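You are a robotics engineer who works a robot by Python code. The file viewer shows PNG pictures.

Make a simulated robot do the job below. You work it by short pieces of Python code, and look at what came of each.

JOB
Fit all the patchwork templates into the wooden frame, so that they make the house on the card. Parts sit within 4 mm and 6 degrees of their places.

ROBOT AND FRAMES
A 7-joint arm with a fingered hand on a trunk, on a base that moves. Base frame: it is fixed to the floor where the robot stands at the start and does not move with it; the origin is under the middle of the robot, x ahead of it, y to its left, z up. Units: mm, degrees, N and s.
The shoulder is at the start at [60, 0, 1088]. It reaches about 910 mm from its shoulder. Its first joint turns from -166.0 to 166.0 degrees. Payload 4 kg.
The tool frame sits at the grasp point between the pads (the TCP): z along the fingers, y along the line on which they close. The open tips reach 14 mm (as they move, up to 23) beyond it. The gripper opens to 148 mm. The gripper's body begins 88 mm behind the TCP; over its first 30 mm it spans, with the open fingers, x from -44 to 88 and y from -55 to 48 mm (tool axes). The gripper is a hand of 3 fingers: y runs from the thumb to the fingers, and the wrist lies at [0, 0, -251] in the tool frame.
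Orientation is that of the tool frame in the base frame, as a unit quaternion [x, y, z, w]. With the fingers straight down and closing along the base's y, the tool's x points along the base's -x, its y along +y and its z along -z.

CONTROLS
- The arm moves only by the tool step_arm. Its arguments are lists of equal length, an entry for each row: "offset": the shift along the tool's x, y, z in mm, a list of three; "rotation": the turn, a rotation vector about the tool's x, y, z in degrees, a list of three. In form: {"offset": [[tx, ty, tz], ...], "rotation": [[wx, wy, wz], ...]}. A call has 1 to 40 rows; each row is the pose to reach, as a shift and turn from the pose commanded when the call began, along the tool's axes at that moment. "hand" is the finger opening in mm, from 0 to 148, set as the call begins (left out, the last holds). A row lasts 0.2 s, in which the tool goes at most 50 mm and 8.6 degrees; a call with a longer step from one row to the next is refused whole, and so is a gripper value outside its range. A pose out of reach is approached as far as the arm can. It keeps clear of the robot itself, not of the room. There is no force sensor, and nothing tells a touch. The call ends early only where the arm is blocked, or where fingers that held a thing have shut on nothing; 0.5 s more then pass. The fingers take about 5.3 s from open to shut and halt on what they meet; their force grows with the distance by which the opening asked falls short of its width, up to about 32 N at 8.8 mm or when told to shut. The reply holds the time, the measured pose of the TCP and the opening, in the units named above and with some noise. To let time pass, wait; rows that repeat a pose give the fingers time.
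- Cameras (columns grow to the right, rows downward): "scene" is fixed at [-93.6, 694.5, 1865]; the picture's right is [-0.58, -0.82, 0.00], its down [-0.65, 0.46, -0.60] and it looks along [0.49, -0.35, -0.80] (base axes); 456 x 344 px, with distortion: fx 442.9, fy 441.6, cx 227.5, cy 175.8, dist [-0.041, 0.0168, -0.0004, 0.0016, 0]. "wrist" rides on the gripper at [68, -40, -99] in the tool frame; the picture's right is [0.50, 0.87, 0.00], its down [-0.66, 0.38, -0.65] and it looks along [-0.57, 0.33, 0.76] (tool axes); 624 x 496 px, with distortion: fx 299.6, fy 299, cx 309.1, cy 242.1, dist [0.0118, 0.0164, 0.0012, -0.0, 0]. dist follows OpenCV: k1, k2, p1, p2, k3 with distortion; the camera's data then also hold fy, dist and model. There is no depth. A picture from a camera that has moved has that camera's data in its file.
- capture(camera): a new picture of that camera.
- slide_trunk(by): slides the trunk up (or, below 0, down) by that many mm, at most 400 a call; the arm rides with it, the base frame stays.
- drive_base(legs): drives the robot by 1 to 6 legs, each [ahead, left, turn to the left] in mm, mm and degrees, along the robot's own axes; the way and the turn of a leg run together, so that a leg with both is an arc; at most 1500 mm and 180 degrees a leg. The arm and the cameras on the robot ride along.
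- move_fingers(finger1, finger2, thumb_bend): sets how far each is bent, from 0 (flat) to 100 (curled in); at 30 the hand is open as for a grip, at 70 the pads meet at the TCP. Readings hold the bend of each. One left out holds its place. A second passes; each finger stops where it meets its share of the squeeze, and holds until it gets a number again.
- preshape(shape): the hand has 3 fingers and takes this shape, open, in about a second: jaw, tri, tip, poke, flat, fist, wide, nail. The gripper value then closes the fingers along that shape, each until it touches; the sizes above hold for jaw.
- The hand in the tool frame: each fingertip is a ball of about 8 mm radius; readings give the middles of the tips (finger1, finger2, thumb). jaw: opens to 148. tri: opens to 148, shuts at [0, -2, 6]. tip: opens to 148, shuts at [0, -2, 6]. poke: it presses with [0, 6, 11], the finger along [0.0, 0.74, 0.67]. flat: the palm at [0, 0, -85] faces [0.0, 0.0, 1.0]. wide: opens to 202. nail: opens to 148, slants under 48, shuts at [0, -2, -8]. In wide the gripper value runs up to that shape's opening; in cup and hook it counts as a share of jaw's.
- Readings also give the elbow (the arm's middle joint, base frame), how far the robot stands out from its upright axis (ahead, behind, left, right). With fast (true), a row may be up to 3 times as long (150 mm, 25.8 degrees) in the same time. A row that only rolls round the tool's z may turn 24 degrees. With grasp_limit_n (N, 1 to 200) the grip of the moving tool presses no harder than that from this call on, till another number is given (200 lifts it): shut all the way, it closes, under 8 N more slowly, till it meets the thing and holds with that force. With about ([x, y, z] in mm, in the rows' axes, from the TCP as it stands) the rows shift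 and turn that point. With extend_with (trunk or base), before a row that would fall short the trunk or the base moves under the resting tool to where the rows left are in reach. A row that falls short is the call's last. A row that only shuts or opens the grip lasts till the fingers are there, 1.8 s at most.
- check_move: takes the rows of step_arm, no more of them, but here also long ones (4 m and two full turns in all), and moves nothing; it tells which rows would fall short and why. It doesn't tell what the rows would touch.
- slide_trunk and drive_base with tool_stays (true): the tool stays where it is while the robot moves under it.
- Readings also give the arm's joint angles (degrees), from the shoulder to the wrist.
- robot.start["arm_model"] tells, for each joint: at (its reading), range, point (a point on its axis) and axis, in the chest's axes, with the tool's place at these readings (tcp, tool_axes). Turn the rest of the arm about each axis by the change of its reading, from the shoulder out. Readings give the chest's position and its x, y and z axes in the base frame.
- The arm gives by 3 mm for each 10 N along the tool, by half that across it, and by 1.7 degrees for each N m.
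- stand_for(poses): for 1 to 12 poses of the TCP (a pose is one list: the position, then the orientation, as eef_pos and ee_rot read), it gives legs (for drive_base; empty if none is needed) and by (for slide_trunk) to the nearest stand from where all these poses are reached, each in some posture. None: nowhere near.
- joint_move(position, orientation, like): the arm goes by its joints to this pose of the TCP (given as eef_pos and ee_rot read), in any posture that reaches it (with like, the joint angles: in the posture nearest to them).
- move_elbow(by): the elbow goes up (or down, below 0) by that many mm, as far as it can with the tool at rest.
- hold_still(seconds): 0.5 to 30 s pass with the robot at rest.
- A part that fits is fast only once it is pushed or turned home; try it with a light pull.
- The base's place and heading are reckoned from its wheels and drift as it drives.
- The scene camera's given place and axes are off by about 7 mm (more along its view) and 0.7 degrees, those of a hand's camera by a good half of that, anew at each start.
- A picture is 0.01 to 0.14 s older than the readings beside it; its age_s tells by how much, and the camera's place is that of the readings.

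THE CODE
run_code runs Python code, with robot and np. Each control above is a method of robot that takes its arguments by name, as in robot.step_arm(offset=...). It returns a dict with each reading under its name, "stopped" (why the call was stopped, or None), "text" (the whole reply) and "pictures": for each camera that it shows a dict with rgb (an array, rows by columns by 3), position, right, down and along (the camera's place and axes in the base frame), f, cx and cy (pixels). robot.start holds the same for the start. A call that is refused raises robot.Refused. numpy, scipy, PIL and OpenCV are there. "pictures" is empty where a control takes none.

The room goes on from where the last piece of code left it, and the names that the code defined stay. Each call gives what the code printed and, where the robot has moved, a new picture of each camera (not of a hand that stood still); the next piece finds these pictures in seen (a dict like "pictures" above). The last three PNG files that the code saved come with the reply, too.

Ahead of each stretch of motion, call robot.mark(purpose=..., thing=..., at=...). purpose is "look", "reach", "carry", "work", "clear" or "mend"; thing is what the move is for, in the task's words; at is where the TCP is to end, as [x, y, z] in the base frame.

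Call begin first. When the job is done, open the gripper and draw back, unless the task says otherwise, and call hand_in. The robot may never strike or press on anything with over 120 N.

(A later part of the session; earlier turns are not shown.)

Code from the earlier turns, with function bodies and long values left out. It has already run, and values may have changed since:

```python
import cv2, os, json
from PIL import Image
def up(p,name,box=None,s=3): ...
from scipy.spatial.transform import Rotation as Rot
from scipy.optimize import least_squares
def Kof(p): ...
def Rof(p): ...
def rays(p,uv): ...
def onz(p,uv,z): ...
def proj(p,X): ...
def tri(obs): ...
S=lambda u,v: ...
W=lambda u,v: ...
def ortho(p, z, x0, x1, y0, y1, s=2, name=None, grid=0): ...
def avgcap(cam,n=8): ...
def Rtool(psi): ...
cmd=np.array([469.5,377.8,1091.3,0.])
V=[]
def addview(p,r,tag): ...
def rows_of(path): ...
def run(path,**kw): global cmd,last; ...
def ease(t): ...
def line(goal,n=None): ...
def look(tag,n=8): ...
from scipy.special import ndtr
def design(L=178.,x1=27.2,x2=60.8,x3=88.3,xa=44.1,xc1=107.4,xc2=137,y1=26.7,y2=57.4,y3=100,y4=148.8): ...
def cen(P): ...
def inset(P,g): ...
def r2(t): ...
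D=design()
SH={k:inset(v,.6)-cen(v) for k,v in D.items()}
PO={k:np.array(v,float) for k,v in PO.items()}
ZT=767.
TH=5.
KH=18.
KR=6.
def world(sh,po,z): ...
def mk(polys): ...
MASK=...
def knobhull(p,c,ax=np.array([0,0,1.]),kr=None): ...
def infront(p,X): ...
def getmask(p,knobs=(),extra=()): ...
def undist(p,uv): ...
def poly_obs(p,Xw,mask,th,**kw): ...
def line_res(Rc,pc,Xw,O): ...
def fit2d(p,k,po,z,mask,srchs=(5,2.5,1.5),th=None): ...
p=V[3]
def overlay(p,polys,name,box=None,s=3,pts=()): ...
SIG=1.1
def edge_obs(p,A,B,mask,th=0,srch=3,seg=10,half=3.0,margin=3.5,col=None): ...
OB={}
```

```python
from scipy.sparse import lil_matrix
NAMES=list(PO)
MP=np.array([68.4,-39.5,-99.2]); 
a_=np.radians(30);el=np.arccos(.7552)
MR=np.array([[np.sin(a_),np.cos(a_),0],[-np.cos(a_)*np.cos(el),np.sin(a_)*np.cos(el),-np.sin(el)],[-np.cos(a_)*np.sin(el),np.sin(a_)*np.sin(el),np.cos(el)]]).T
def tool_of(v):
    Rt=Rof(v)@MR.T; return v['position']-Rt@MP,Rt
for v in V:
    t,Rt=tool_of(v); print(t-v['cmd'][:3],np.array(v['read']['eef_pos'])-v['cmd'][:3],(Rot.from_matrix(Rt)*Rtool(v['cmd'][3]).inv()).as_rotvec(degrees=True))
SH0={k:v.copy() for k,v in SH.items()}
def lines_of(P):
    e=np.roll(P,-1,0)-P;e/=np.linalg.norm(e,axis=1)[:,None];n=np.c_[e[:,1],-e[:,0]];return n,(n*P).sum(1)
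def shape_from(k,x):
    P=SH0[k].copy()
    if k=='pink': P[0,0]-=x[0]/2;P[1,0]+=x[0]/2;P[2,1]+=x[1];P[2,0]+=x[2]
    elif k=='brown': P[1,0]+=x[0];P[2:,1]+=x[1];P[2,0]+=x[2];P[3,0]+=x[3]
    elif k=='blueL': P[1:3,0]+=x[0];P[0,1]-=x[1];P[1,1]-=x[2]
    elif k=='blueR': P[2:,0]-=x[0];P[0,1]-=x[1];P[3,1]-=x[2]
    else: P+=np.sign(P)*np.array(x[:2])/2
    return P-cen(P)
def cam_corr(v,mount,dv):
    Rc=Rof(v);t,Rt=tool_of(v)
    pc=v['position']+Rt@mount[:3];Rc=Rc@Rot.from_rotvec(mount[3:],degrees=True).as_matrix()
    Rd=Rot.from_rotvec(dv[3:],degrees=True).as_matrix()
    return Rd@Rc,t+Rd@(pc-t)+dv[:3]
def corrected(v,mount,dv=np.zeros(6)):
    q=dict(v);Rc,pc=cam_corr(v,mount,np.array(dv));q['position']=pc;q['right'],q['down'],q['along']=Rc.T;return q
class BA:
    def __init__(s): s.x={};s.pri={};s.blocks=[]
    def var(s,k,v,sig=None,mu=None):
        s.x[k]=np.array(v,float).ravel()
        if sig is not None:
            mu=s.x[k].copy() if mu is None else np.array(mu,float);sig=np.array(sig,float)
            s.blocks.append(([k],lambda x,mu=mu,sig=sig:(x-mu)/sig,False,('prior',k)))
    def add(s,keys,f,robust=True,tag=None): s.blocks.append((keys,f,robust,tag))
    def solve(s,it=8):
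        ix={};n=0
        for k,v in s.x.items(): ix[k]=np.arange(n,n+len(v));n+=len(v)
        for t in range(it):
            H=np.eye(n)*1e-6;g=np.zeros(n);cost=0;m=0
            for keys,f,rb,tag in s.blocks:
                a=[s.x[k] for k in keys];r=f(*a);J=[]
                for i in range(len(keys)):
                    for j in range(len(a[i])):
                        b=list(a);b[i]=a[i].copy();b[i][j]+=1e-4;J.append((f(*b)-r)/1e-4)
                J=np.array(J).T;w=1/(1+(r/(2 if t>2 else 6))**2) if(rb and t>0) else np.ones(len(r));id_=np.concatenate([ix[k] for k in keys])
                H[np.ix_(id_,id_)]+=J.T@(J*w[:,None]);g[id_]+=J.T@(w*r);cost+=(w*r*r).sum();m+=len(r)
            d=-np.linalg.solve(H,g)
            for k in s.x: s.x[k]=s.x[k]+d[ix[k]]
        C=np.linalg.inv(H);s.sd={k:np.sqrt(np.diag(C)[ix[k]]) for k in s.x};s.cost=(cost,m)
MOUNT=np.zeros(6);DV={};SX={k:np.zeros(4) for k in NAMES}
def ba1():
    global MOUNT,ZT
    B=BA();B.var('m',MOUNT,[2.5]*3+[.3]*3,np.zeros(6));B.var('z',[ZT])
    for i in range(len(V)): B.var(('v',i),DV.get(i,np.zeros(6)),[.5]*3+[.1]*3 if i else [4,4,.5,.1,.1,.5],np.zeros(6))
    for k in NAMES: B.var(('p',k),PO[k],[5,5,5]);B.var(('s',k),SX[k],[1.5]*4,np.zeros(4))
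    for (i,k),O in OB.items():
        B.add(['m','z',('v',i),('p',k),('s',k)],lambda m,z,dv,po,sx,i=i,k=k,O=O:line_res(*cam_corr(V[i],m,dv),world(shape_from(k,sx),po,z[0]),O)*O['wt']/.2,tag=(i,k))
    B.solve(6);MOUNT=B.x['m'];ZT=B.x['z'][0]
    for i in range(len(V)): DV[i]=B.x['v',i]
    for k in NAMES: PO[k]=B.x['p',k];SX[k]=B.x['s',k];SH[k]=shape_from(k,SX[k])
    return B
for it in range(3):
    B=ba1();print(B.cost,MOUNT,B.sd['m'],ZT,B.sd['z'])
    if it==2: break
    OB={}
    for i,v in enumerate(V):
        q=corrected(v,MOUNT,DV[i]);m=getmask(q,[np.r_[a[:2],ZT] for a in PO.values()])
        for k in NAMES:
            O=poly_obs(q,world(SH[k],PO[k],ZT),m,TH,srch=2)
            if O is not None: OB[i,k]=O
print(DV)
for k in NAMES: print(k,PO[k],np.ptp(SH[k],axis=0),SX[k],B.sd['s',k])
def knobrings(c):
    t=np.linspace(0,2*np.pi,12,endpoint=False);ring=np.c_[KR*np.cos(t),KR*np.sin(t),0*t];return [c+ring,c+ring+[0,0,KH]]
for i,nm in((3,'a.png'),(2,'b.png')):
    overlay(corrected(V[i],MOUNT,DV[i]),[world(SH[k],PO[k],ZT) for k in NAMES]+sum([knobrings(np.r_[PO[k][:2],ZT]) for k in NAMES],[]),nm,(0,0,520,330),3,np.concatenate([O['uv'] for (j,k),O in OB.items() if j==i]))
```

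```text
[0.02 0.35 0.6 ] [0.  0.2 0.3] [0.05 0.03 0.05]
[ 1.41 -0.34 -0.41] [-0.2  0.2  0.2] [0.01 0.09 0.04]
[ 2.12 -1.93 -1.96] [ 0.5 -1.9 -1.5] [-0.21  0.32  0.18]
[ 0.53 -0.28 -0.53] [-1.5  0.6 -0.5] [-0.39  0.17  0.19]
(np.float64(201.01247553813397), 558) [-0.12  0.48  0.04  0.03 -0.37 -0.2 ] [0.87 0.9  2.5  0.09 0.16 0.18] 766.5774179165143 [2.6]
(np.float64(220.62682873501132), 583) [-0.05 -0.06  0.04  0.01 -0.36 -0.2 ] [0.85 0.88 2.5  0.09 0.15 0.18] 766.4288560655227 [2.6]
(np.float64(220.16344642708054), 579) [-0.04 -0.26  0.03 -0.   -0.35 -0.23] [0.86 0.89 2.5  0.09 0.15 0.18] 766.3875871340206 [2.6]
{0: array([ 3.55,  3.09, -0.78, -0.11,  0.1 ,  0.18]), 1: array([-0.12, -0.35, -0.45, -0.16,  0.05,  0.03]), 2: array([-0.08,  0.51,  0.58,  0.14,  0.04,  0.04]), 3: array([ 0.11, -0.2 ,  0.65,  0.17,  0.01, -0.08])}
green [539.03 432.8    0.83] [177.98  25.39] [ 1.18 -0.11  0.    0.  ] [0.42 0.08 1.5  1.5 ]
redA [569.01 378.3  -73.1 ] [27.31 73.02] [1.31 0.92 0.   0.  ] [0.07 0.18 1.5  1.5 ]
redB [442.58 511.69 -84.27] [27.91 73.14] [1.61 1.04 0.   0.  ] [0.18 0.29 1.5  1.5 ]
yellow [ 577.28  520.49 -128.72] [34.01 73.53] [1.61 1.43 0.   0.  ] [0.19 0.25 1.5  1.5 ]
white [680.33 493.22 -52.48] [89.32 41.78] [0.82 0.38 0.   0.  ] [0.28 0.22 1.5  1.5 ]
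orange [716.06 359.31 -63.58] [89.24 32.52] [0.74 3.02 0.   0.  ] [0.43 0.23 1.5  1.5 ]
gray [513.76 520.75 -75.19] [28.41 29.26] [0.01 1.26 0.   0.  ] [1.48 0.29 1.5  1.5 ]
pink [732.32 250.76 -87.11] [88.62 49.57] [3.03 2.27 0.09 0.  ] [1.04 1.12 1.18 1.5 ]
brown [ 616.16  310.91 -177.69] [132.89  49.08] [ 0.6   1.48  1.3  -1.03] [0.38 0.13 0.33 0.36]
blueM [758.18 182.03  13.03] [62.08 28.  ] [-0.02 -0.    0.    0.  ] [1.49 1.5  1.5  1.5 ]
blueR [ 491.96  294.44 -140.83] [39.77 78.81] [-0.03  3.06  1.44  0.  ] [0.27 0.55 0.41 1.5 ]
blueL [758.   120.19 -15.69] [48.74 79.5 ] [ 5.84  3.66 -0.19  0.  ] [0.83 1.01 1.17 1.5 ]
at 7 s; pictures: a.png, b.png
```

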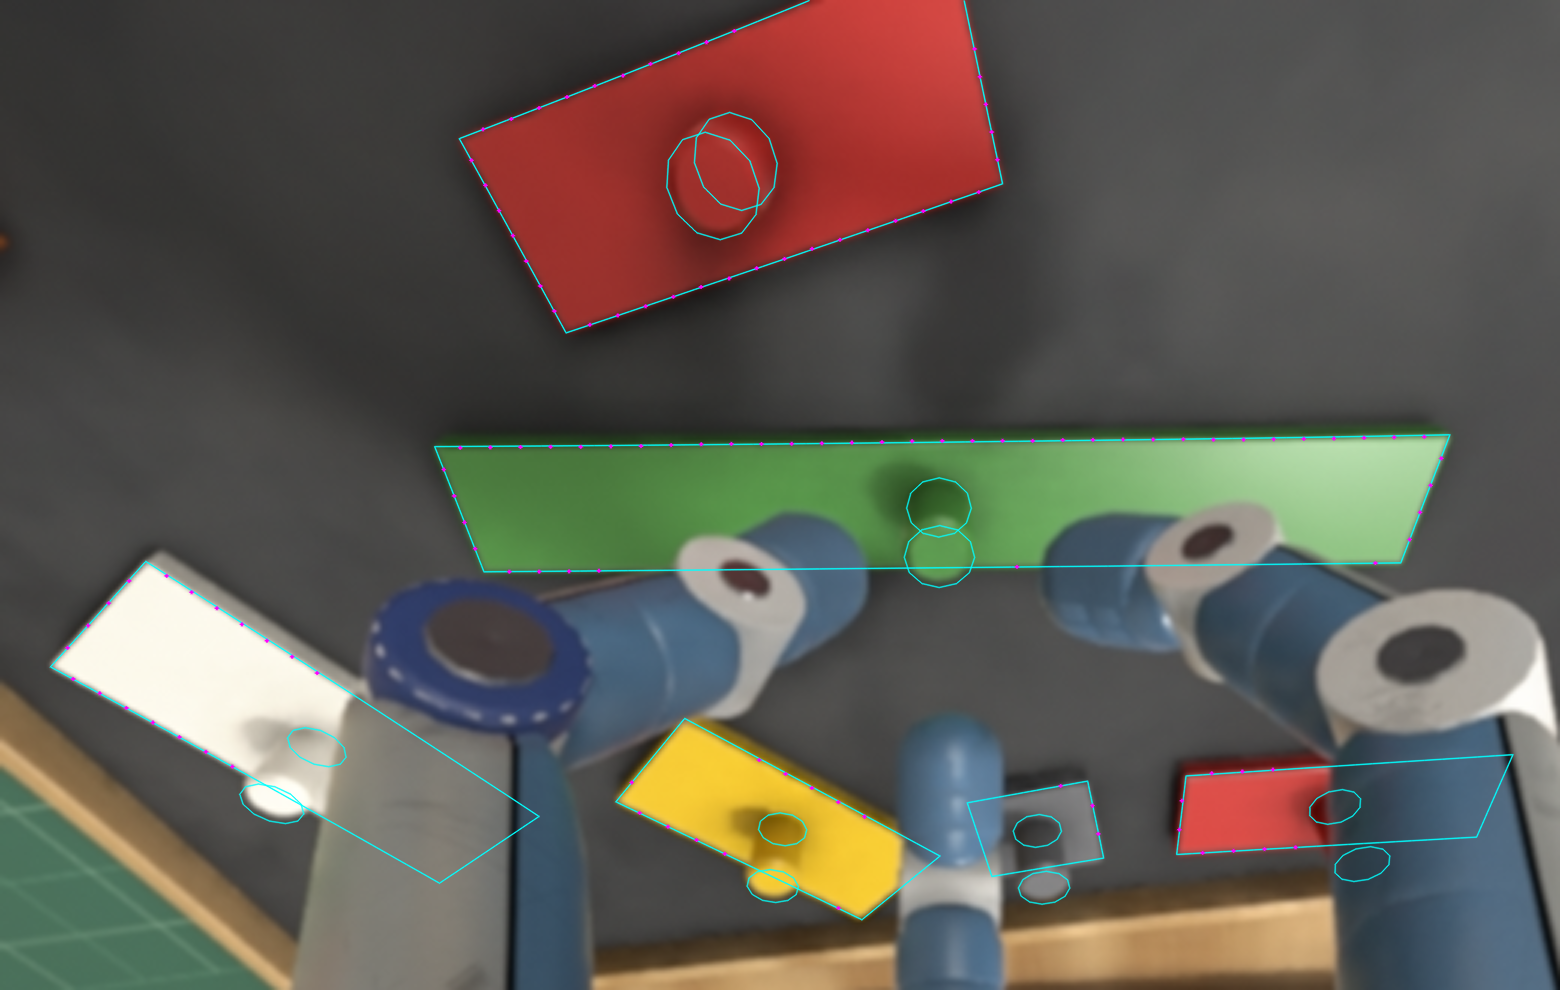

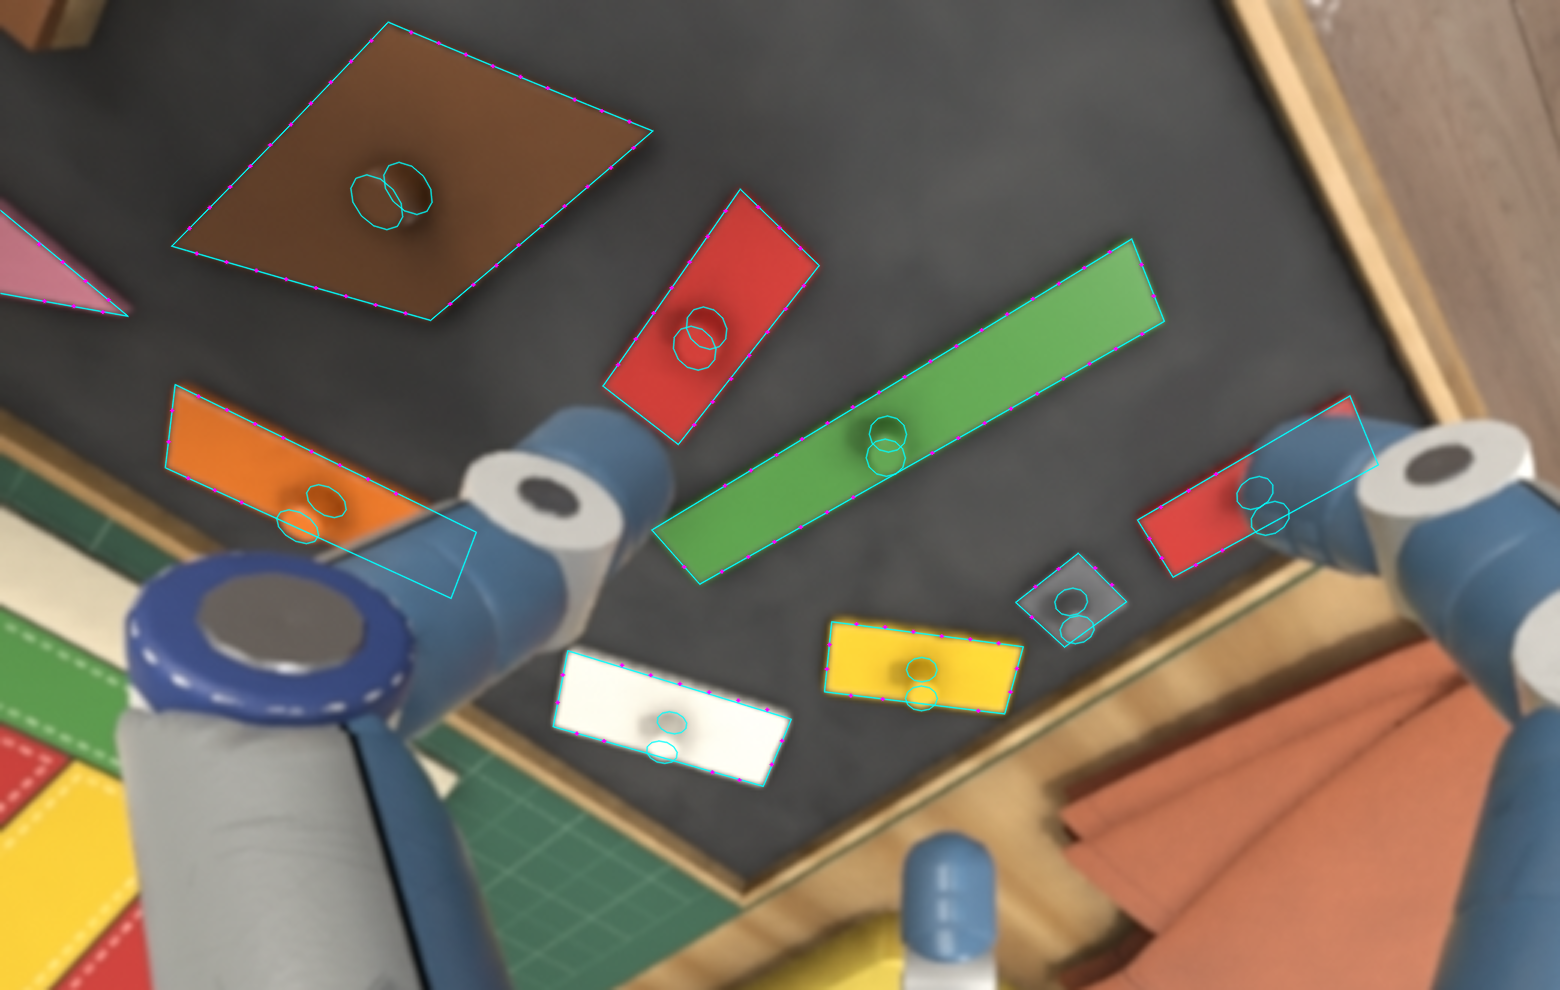

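```python
KH=16.;KR=5.7
def toolcam(v,mount):
    q=dict(v);q['position']=MP+mount[:3];Rc=MR@Rot.from_rotvec(mount[3:],degrees=True).as_matrix();q['right'],q['down'],q['along']=Rc.T;return q
def ball(q,c,r=8,n=24):
    d=np.array(c)-q['position'];L=np.linalg.norm(d);d/=L;a=np.cross(d,[0,0,1.]);a/=np.linalg.norm(a);b=np.cross(d,a);t=np.linspace(0,2*np.pi,n,endpoint=False)
    return c-d*r*r/L+r*np.sqrt(1-r*r/L/L)*(np.outer(np.cos(t),a)+np.outer(np.sin(t),b))
for i,nm,box,s in((3,'a.png',(220,150,440,310),7),(2,'b.png',(140,110,520,340),4),(1,'c.png',(50,80,600,370),3)):
    q=toolcam(V[i],MOUNT);overlay(q,[ball(q,c) for c in V[i]['read']['fingertips']],nm,box,s)
```

```text
at 7 s; pictures: a.png, b.png, c.png
```

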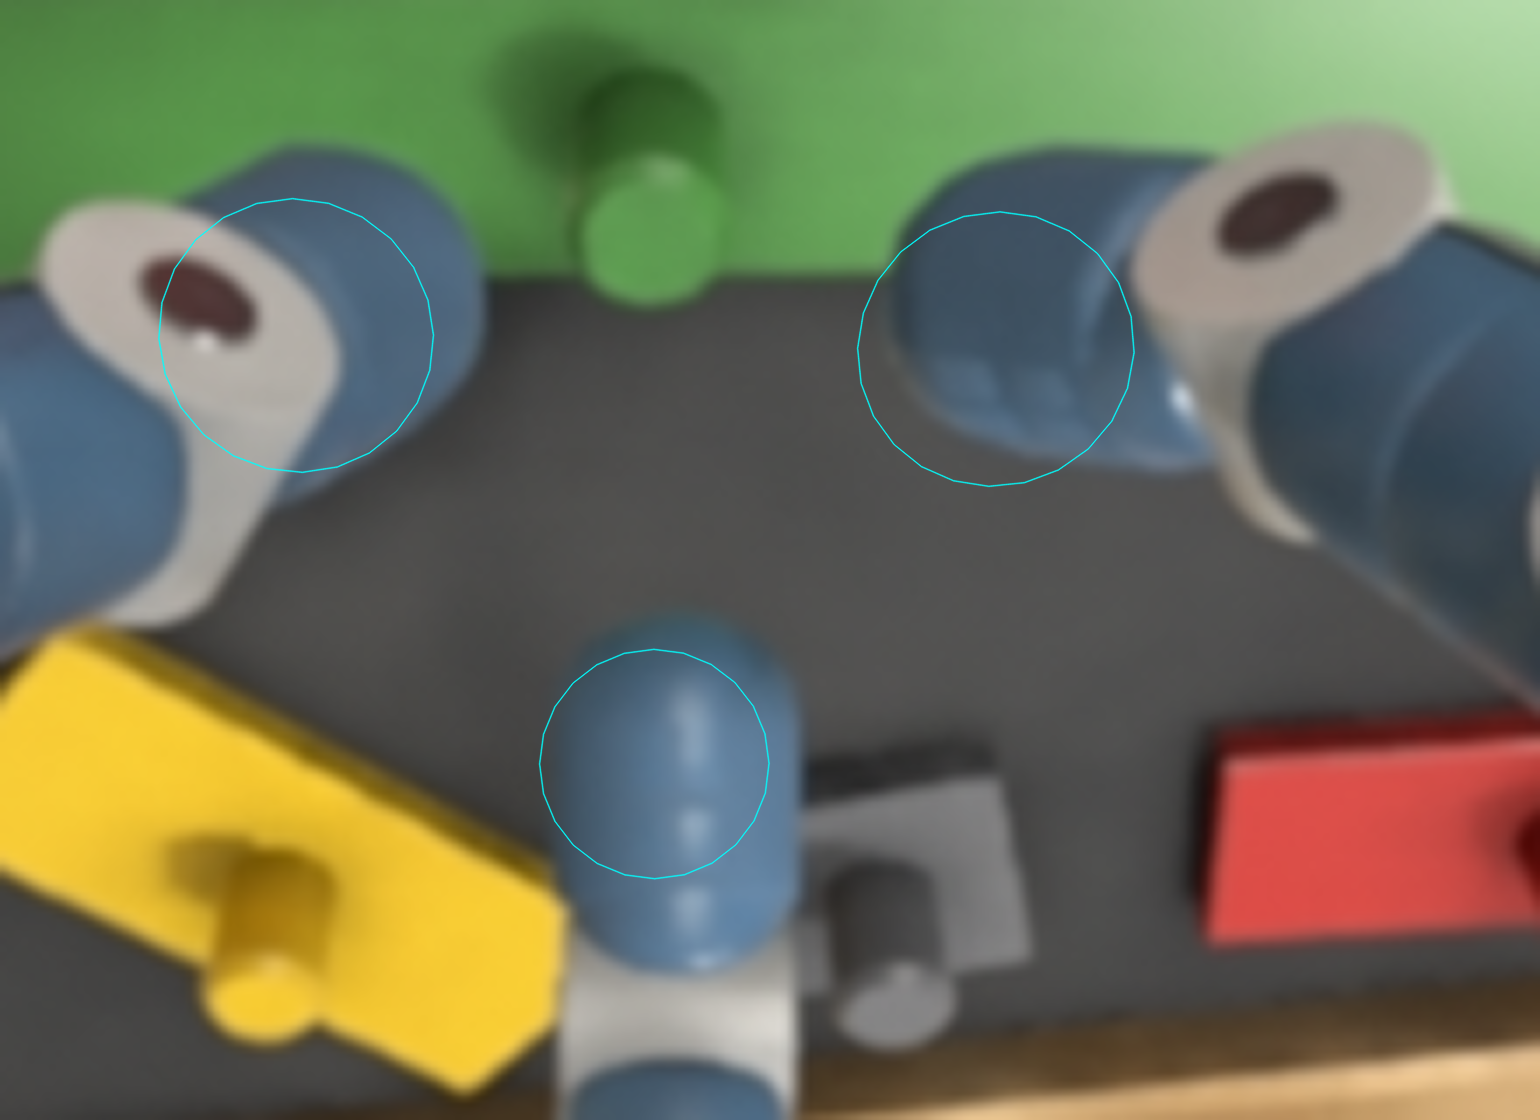

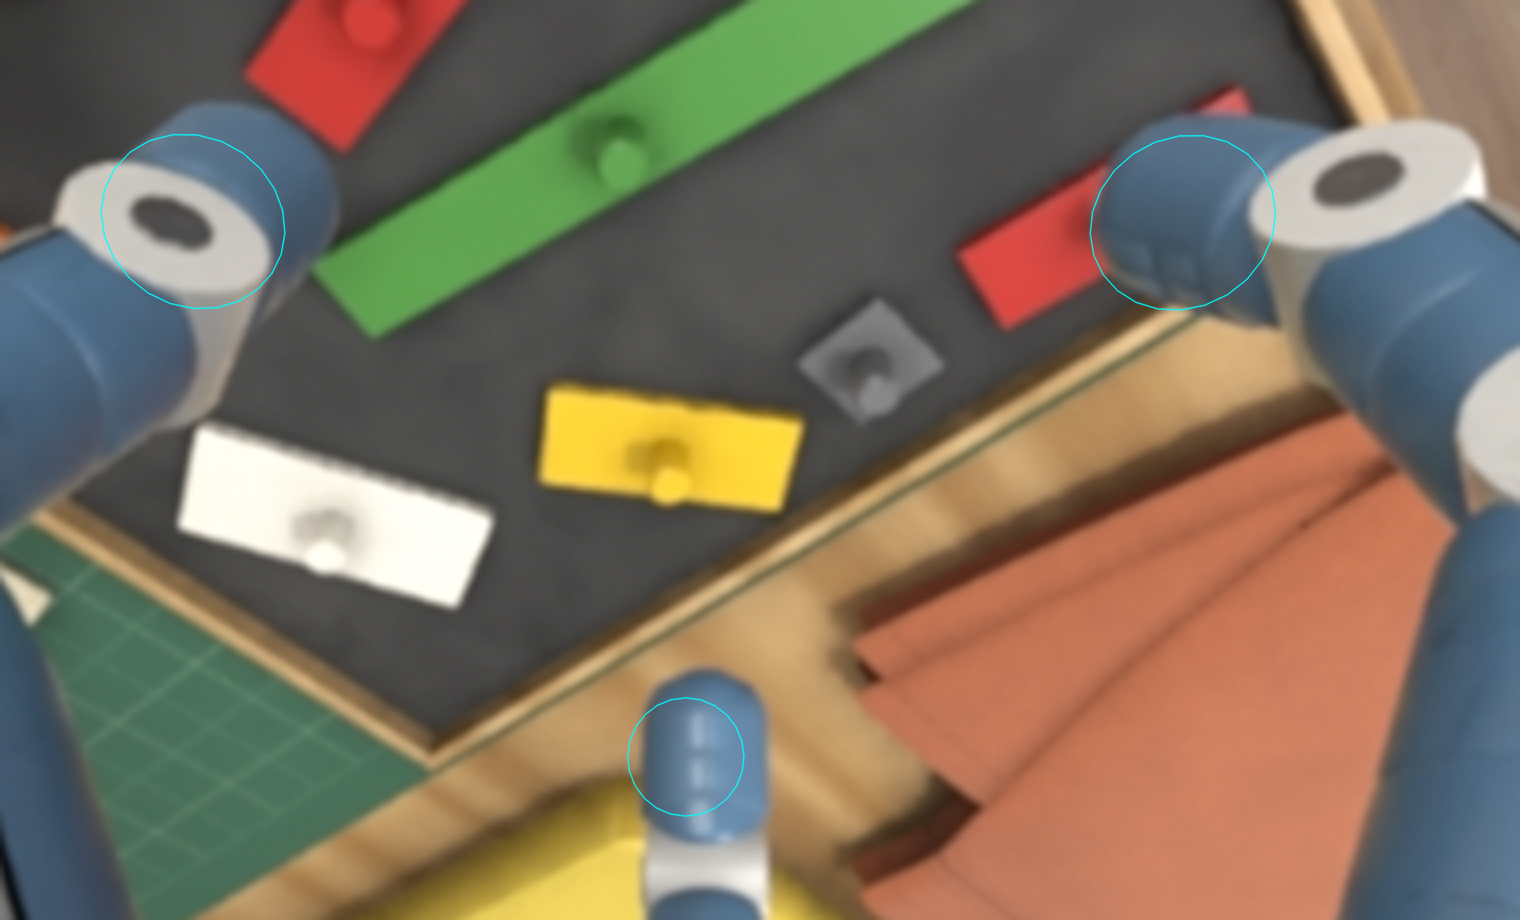

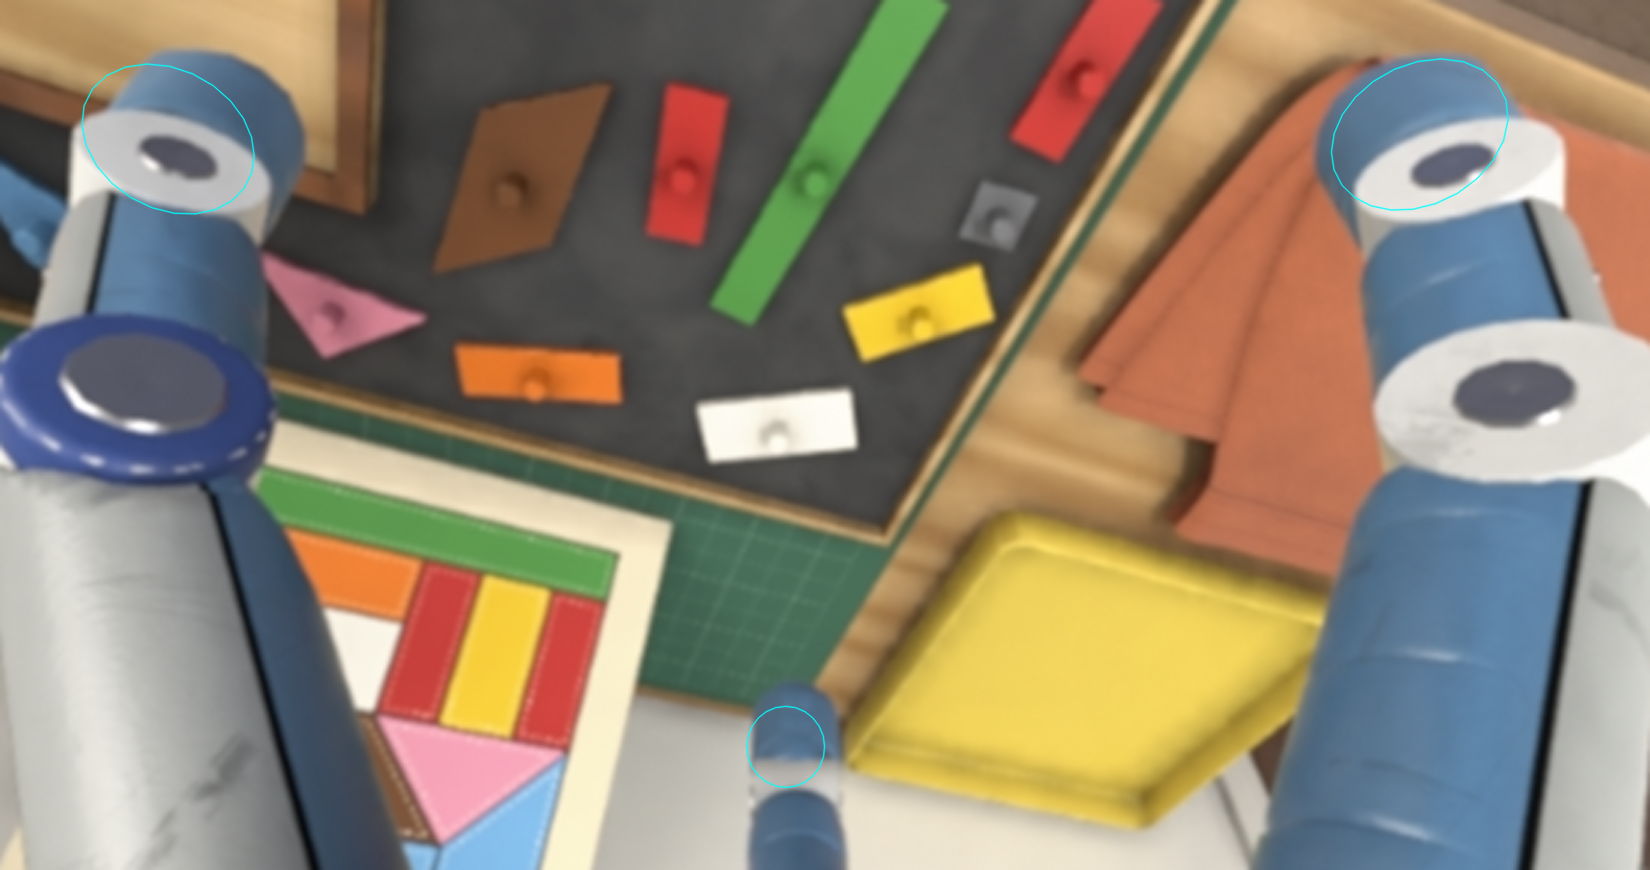

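```python
TIP=[]
def addtip(i,box,s,f,pts):
    uv=(np.array(pts,float)+.5)/s-.5+box; TIP.append((i,f,uv))
addtip(3,(220,150),7,2,[(330,146),(400,165),(455,215),(485,295),(470,370)])
addtip(3,(220,150),7,0,[(1040,149),(960,172),(905,225),(888,300),(905,370),(960,425)])
addtip(3,(220,150),7,1,[(680,610),(600,640),(560,710),(760,640),(800,715)])
addtip(2,(140,110),4,2,[(230,101),(285,120),(325,160),(339,205)])
addtip(2,(140,110),4,0,[(1180,116),(1125,143),(1099,195),(1105,250),(1150,295)])
addtip(2,(140,110),4,1,[(706,669),(660,690),(644,730),(750,688),(767,730)])
addtip(1,(50,80),3,2,[(190,49),(250,63),(290,100),(304,145)])
addtip(1,(50,80),3,0,[(1430,54),(1370,68),(1330,105),(1316,150)])
addtip(1,(50,80),3,1,[(796,683),(762,700),(830,700)])
def tipres(m,rad,dt,i,f,uv):
    q=toolcam(V[i],m);d=rays(q,uv);c=np.array(V[i]['read']['fingertips'][f])+dt-q['position']
    return (np.linalg.norm(np.cross(d,c),axis=1)-rad[0])/.3
def add_tips(B):
    B.var('rad',[8.3],[.6])
    for j,(i,f,uv) in enumerate(TIP):
        B.var(('dt',j),np.zeros(3),[.4]*3);B.add(['m','rad',('dt',j)],lambda m,rad,dt,i=i,f=f,uv=uv:tipres(m,rad,dt,i,f,uv))
B=BA();B.var('m',MOUNT,[3]*3+[.09,.15,.18]);add_tips(B);B.solve();print(B.cost,B.x['m'],B.sd['m'],B.x['rad'])
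def ba1():
    global MOUNT,ZT
    B=BA();B.var('m',MOUNT,[2.5]*3+[.3]*3,np.zeros(6));B.var('z',[ZT]);add_tips(B)
    for i in range(len(V)): B.var(('v',i),DV.get(i,np.zeros(6)),[.6]*3+[.12]*3 if i else [4,4,.5,.1,.1,.5],np.zeros(6))
    for k in NAMES: B.var(('p',k),PO[k],[5,5,5]);B.var(('s',k),SX[k],[1.5]*4,np.zeros(4))
    for (i,k),O in OB.items():
        B.add(['m','z',('v',i),('p',k),('s',k)],lambda m,z,dv,po,sx,i=i,k=k,O=O:line_res(*cam_corr(V[i],m,dv),world(shape_from(k,sx),po,z[0]),O)*O['wt']/.25,tag=(i,k))
    B.solve(6);MOUNT=B.x['m'];ZT=B.x['z'][0]
    for i in range(len(V)): DV[i]=B.x['v',i]
    for k in NAMES: PO[k]=B.x['p',k];SX[k]=B.x['s',k];SH[k]=shape_from(k,SX[k])
    return B
B=ba1();print(B.cost,MOUNT,B.sd['m'],ZT,B.sd['z'],B.x['rad']);print(DV);print(PO['green'],np.ptp(SH['green'],axis=0))
t,Rt=tool_of(V[3]);print(t+DV[3][:3])
```

```text
(np.float64(31.695998455424604), 75) [-0.71 -2.86 -5.44  0.02 -0.32 -0.35] [0.34 0.38 0.44 0.09 0.14 0.13] [8.71]
(np.float64(206.44701866895167), 648) [-0.76 -2.99 -5.19 -0.05 -0.23 -0.34] [0.34 0.31 0.43 0.09 0.11 0.11] 771.5337439321919 [0.86] [8.71]
{0: array([ 4.64,  3.42, -0.74, -0.1 ,  0.09,  0.14]), 1: array([ 0.36,  0.06, -0.35, -0.08, -0.01,  0.02]), 2: array([-0.2 ,  0.77,  0.73,  0.16,  0.04,  0.04]), 3: array([-0.59, -0.77,  0.69,  0.15, -0.01, -0.08])}
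[540.81 431.73   0.99] [178.19  25.42]
[538.94 432.94 820.16]
at 7 s; pictures: none, as the robot has not moved
```

```python
r=run(line([540.8,432.3,787.8,60],5),hand=22)
print(r['fingertips'])
p=look('green_low');p['mask']=31
t,Rt=tool_of(p);print(t,(Rot.from_matrix(Rt)*Rtool(cmd[3]).inv()).as_rotvec(degrees=True))
q=corrected(p,MOUNT)
overlay(q,[world(SH[k],PO[k],ZT) for k in NAMES]+knobrings(np.r_[PO['green'][:2],ZT]),'a.png',(70,60,560,330),3)
up(p,'b.png',(240,160,400,280),8)
```

```text
t 8.5 stopped None cmd [540.8 432.3 787.8  60. ] err [-0.5  0.  -0.1] [-0.21  0.14  0.16] w 21.9 j [-27.2, 42.7, 2.8, 111.0, -4.4, 26.6, -116.9]
[[17.2, 9.4, 7.1], [-17.3, 10.3, 6.0], [0.2, -19.1, 5.5]]
[540.95 430.48 787.68] [-0.23  0.16  0.12]
at 9 s; pictures: scene, wrist, a.png, b.png
```

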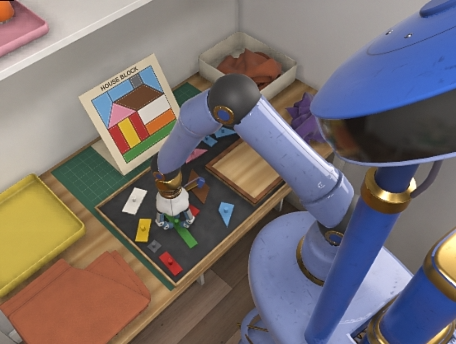

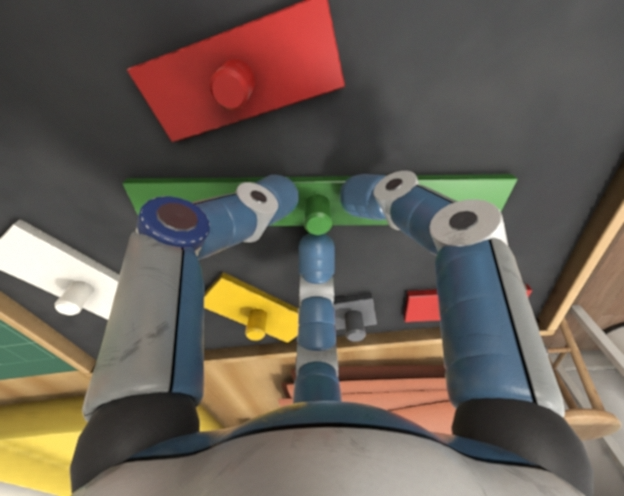

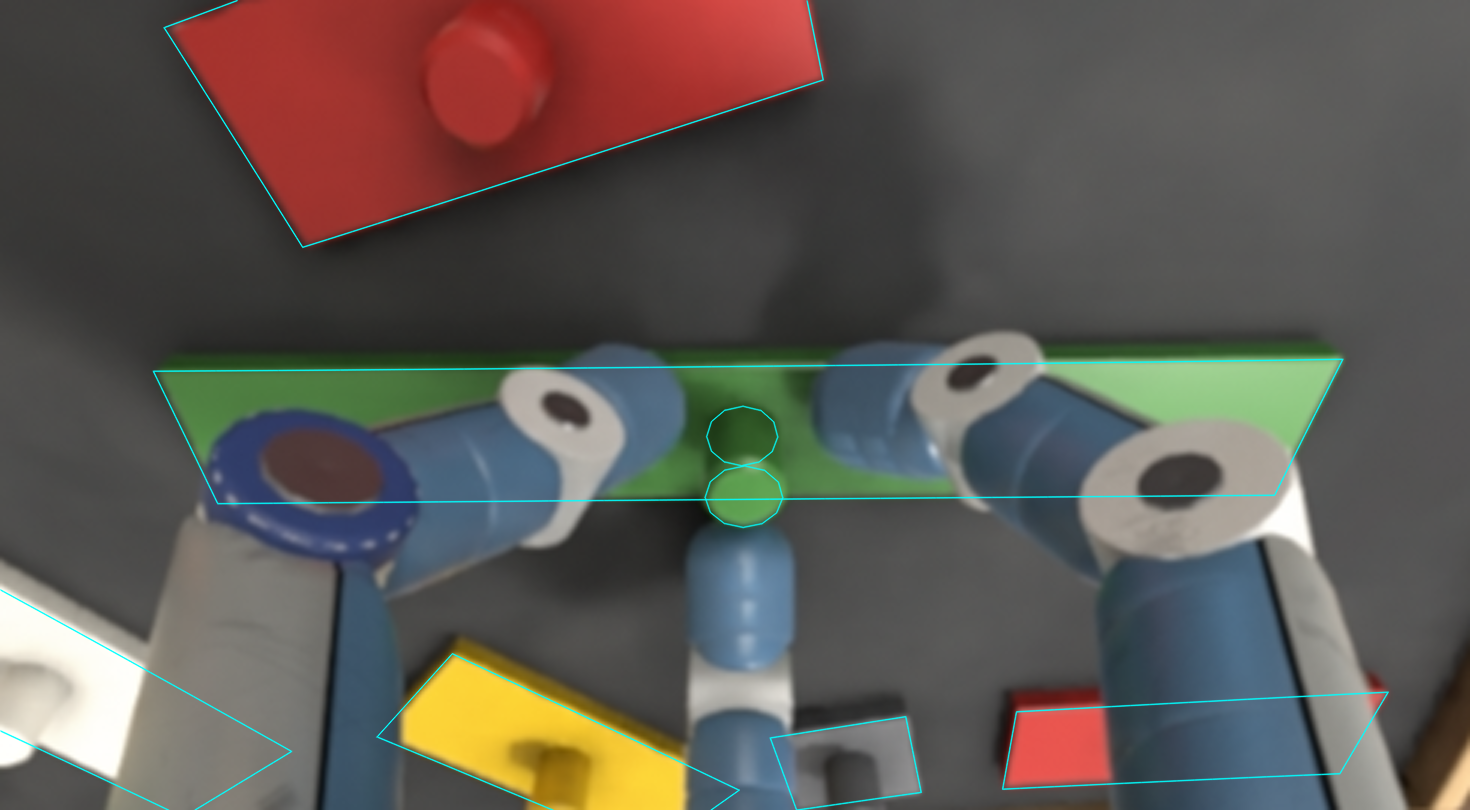

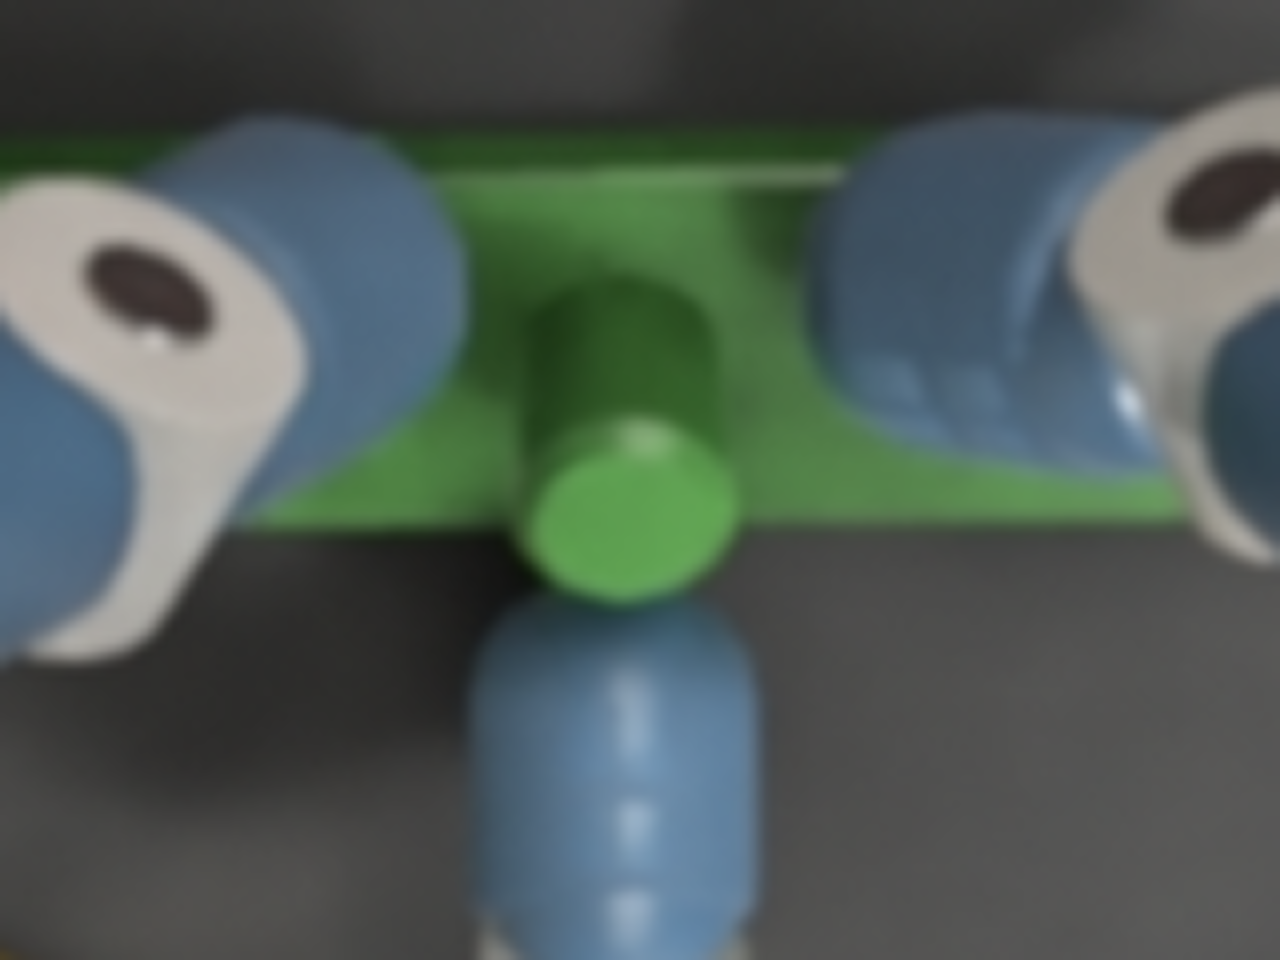

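```python
KR=6.;KH=15.7;TH=6.
r=run([cmd.copy()],hand=0,grasp_limit_n=12)
print(r['fingertips'],r['bend'])
p=look('green_grip');p['mask']=31
t,Rt=tool_of(p);print(t,(Rot.from_matrix(Rt)*Rtool(cmd[3]).inv()).as_rotvec(degrees=True))
q=corrected(p,MOUNT)
overlay(q,[world(SH[k],PO[k],ZT) for k in NAMES]+knobrings(np.r_[PO['green'][:2],ZT]),'a.png',(70,60,560,330),3)
up(p,'b.png',None,2)
```

```text
t 9.8 stopped None cmd [540.8 432.3 787.8  60. ] err [-0.5  0.3  0.1] [-0.21  0.14  0.16] w 6.7 j [-27.2, 42.6, 2.8, 111.0, -4.4, 26.6, -116.9]
[[9.7, 6.7, 5.8], [-9.5, 6.3, 6.2], [0.4, -11.2, 6.1]] [68.0, 68.0, 68.0]
[541.03 430.75 787.83] [-0.19  0.15  0.15]
at 10 s; pictures: scene, wrist, a.png, b.png
```

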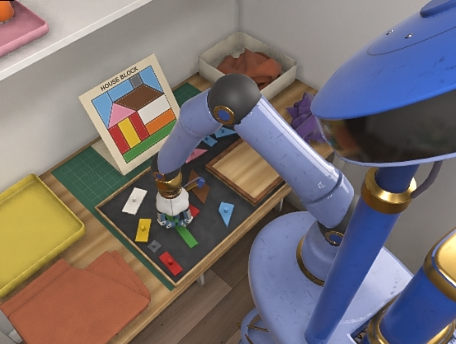

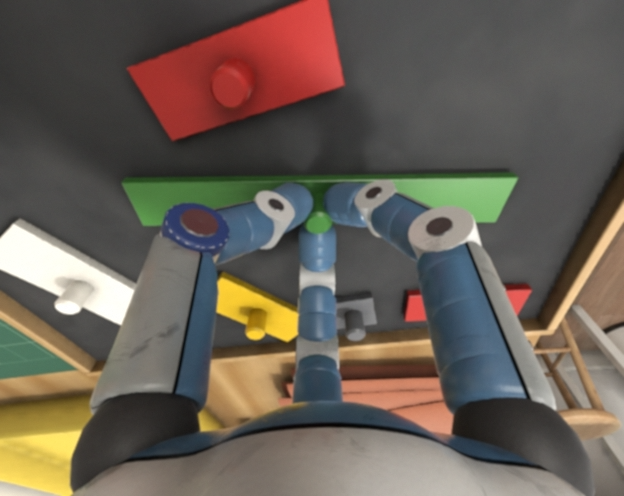

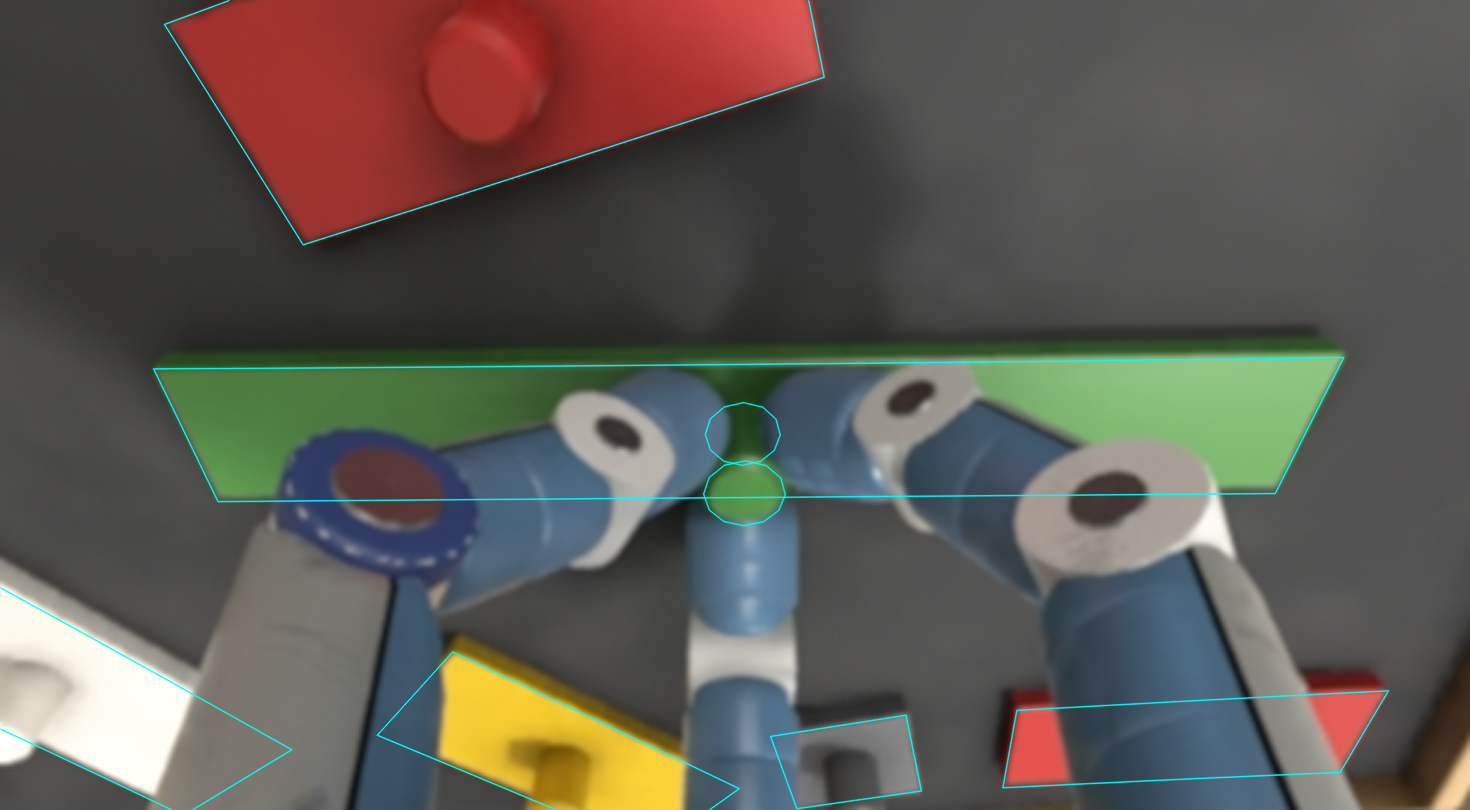

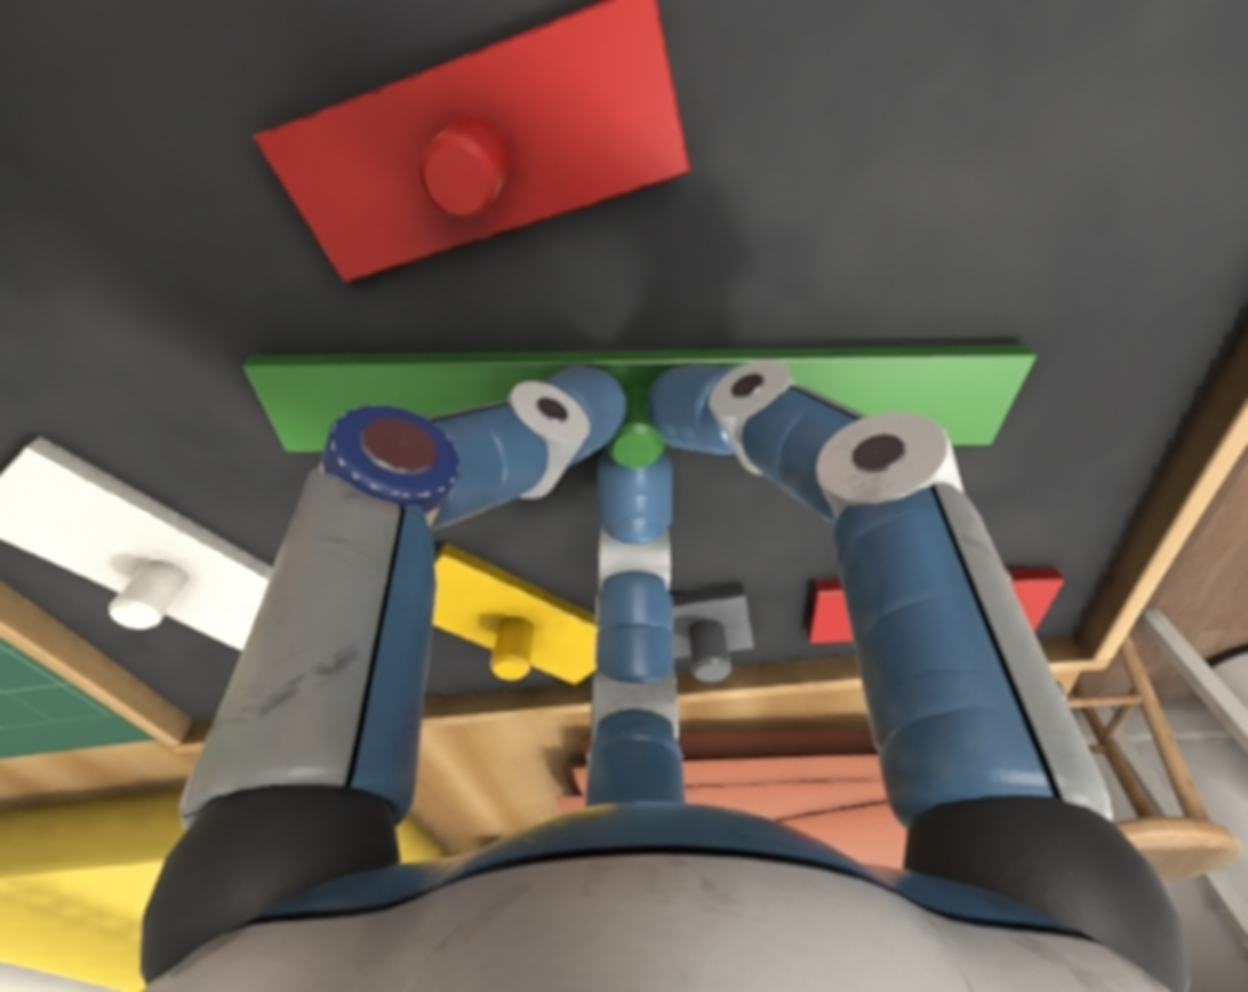

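```python
MASK[7]=mk([[(178,825),(250,600),(305,478),(325,440),(360,404),(410,405),(440,418),(508,403),(520,380),(550,378),(580,363),(612,373),(628,400),(648,400),(665,368),(770,357),(795,385),(860,413),(920,412),(952,435),(965,490),(990,520),(1112,830),(1112,992),(872,992),(870,790),(832,522),(740,472),(700,455),(675,460),(684,810),(586,810),(597,470),(590,457),(545,497),(440,528),(434,640),(412,810),(400,992),(150,992)],[(300,850),(630,795),(950,850),(950,992),(300,992)]])
V[5]['mask']=7
MASK[22]=mk([[(165,835),(235,560),(268,468),(280,420),(330,392),(400,403),(470,388),(485,365),(520,358),(548,347),(585,360),(598,395),(580,425),(545,450),(515,485),(405,518),(408,650),(400,992),(150,992)],[(885,800),(868,505),(775,455),(735,440),(695,425),(680,385),(700,352),(770,345),(805,337),(835,350),(838,368),(895,400),(965,398),(1003,425),(1015,480),(1040,520),(1125,820),(1125,992),(885,992)],[(586,810),(597,495),(632,466),(672,495),(684,810)],[(300,850),(630,795),(950,850),(950,992),(300,992)]])
V[4]['mask']=22
q0=corrected(V[0],MOUNT,DV[0])
C=onz(q0,[W(476,267),W(97,146),W(87,441),W(392,520)],ZT+7);print(C,np.linalg.norm(C-np.roll(C,1,0),axis=1))
u=C[1]-C[0]+C[2]-C[3];FP=np.r_[C.mean(0)[:2],np.degrees(np.arctan2(u[1],u[0]))];print(FP)
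def arc(goal,ztop,n_up=3,n_dn=3,lead=2,tail=0,n=None):
    goal=np.array(goal,float);d=goal-cmd
    if n is None: n=int(max(4,np.ceil(1.5*np.linalg.norm(d[:2])/44),np.ceil(1.5*abs(d[3])/8.3)))
    N=int(np.ceil(lead+n+tail));out=[]
    for i in range(1,N+1):
        q=cmd+d*ease((i-lead)/(N-lead-tail))
        q[2]=cmd[2]+(ztop-cmd[2])*ease(i/n_up)+(goal[2]-ztop)*ease((i-(N-n_dn))/n_dn);out.append(q)
    return out
tg=FP[:2]+r2(FP[2])@cen(D['green']);psi=60+FP[2]-PO['green'][2];print(tg,psi)
robot.mark(purpose='carry',thing='green template',at=[tg[0],tg[1],795])
r=run(arc([tg[0]+2,tg[1],845,psi],850,n_up=5,n_dn=4,lead=2))
p=look('green_over');p['mask']=7
q=corrected(p,MOUNT)
sq=lambda L:np.array([[-1,-1],[1,-1],[1,1],[-1,1]])*L/2
overlay(q,[world(sq(180),FP,ZT+7)],'a.png',(0,0,624,400),2.5)
up(p,'b.png',(100,80,540,330),3.5)
```

```text
[[480.36 201.76 778.53]
 [516.52  26.33 778.53]
 [686.67  61.5  778.53]
 [652.36 237.74 778.53]] [175.72 179.13 173.75 179.55]
[583.98 131.83 -78.67]
[509.81 116.97] -19.659518333725238
t 13.6 stopped None cmd [511.81 116.97 845.   -19.66] err [-0.91 -0.37 -0.3 ] [-0.04 -0.23  0.21] w 6.3 j [2.9, 28.2, -15.8, 126.9, 16.7, 26.6, -102.3]
at 14 s; pictures: scene, wrist, a.png, b.png
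```

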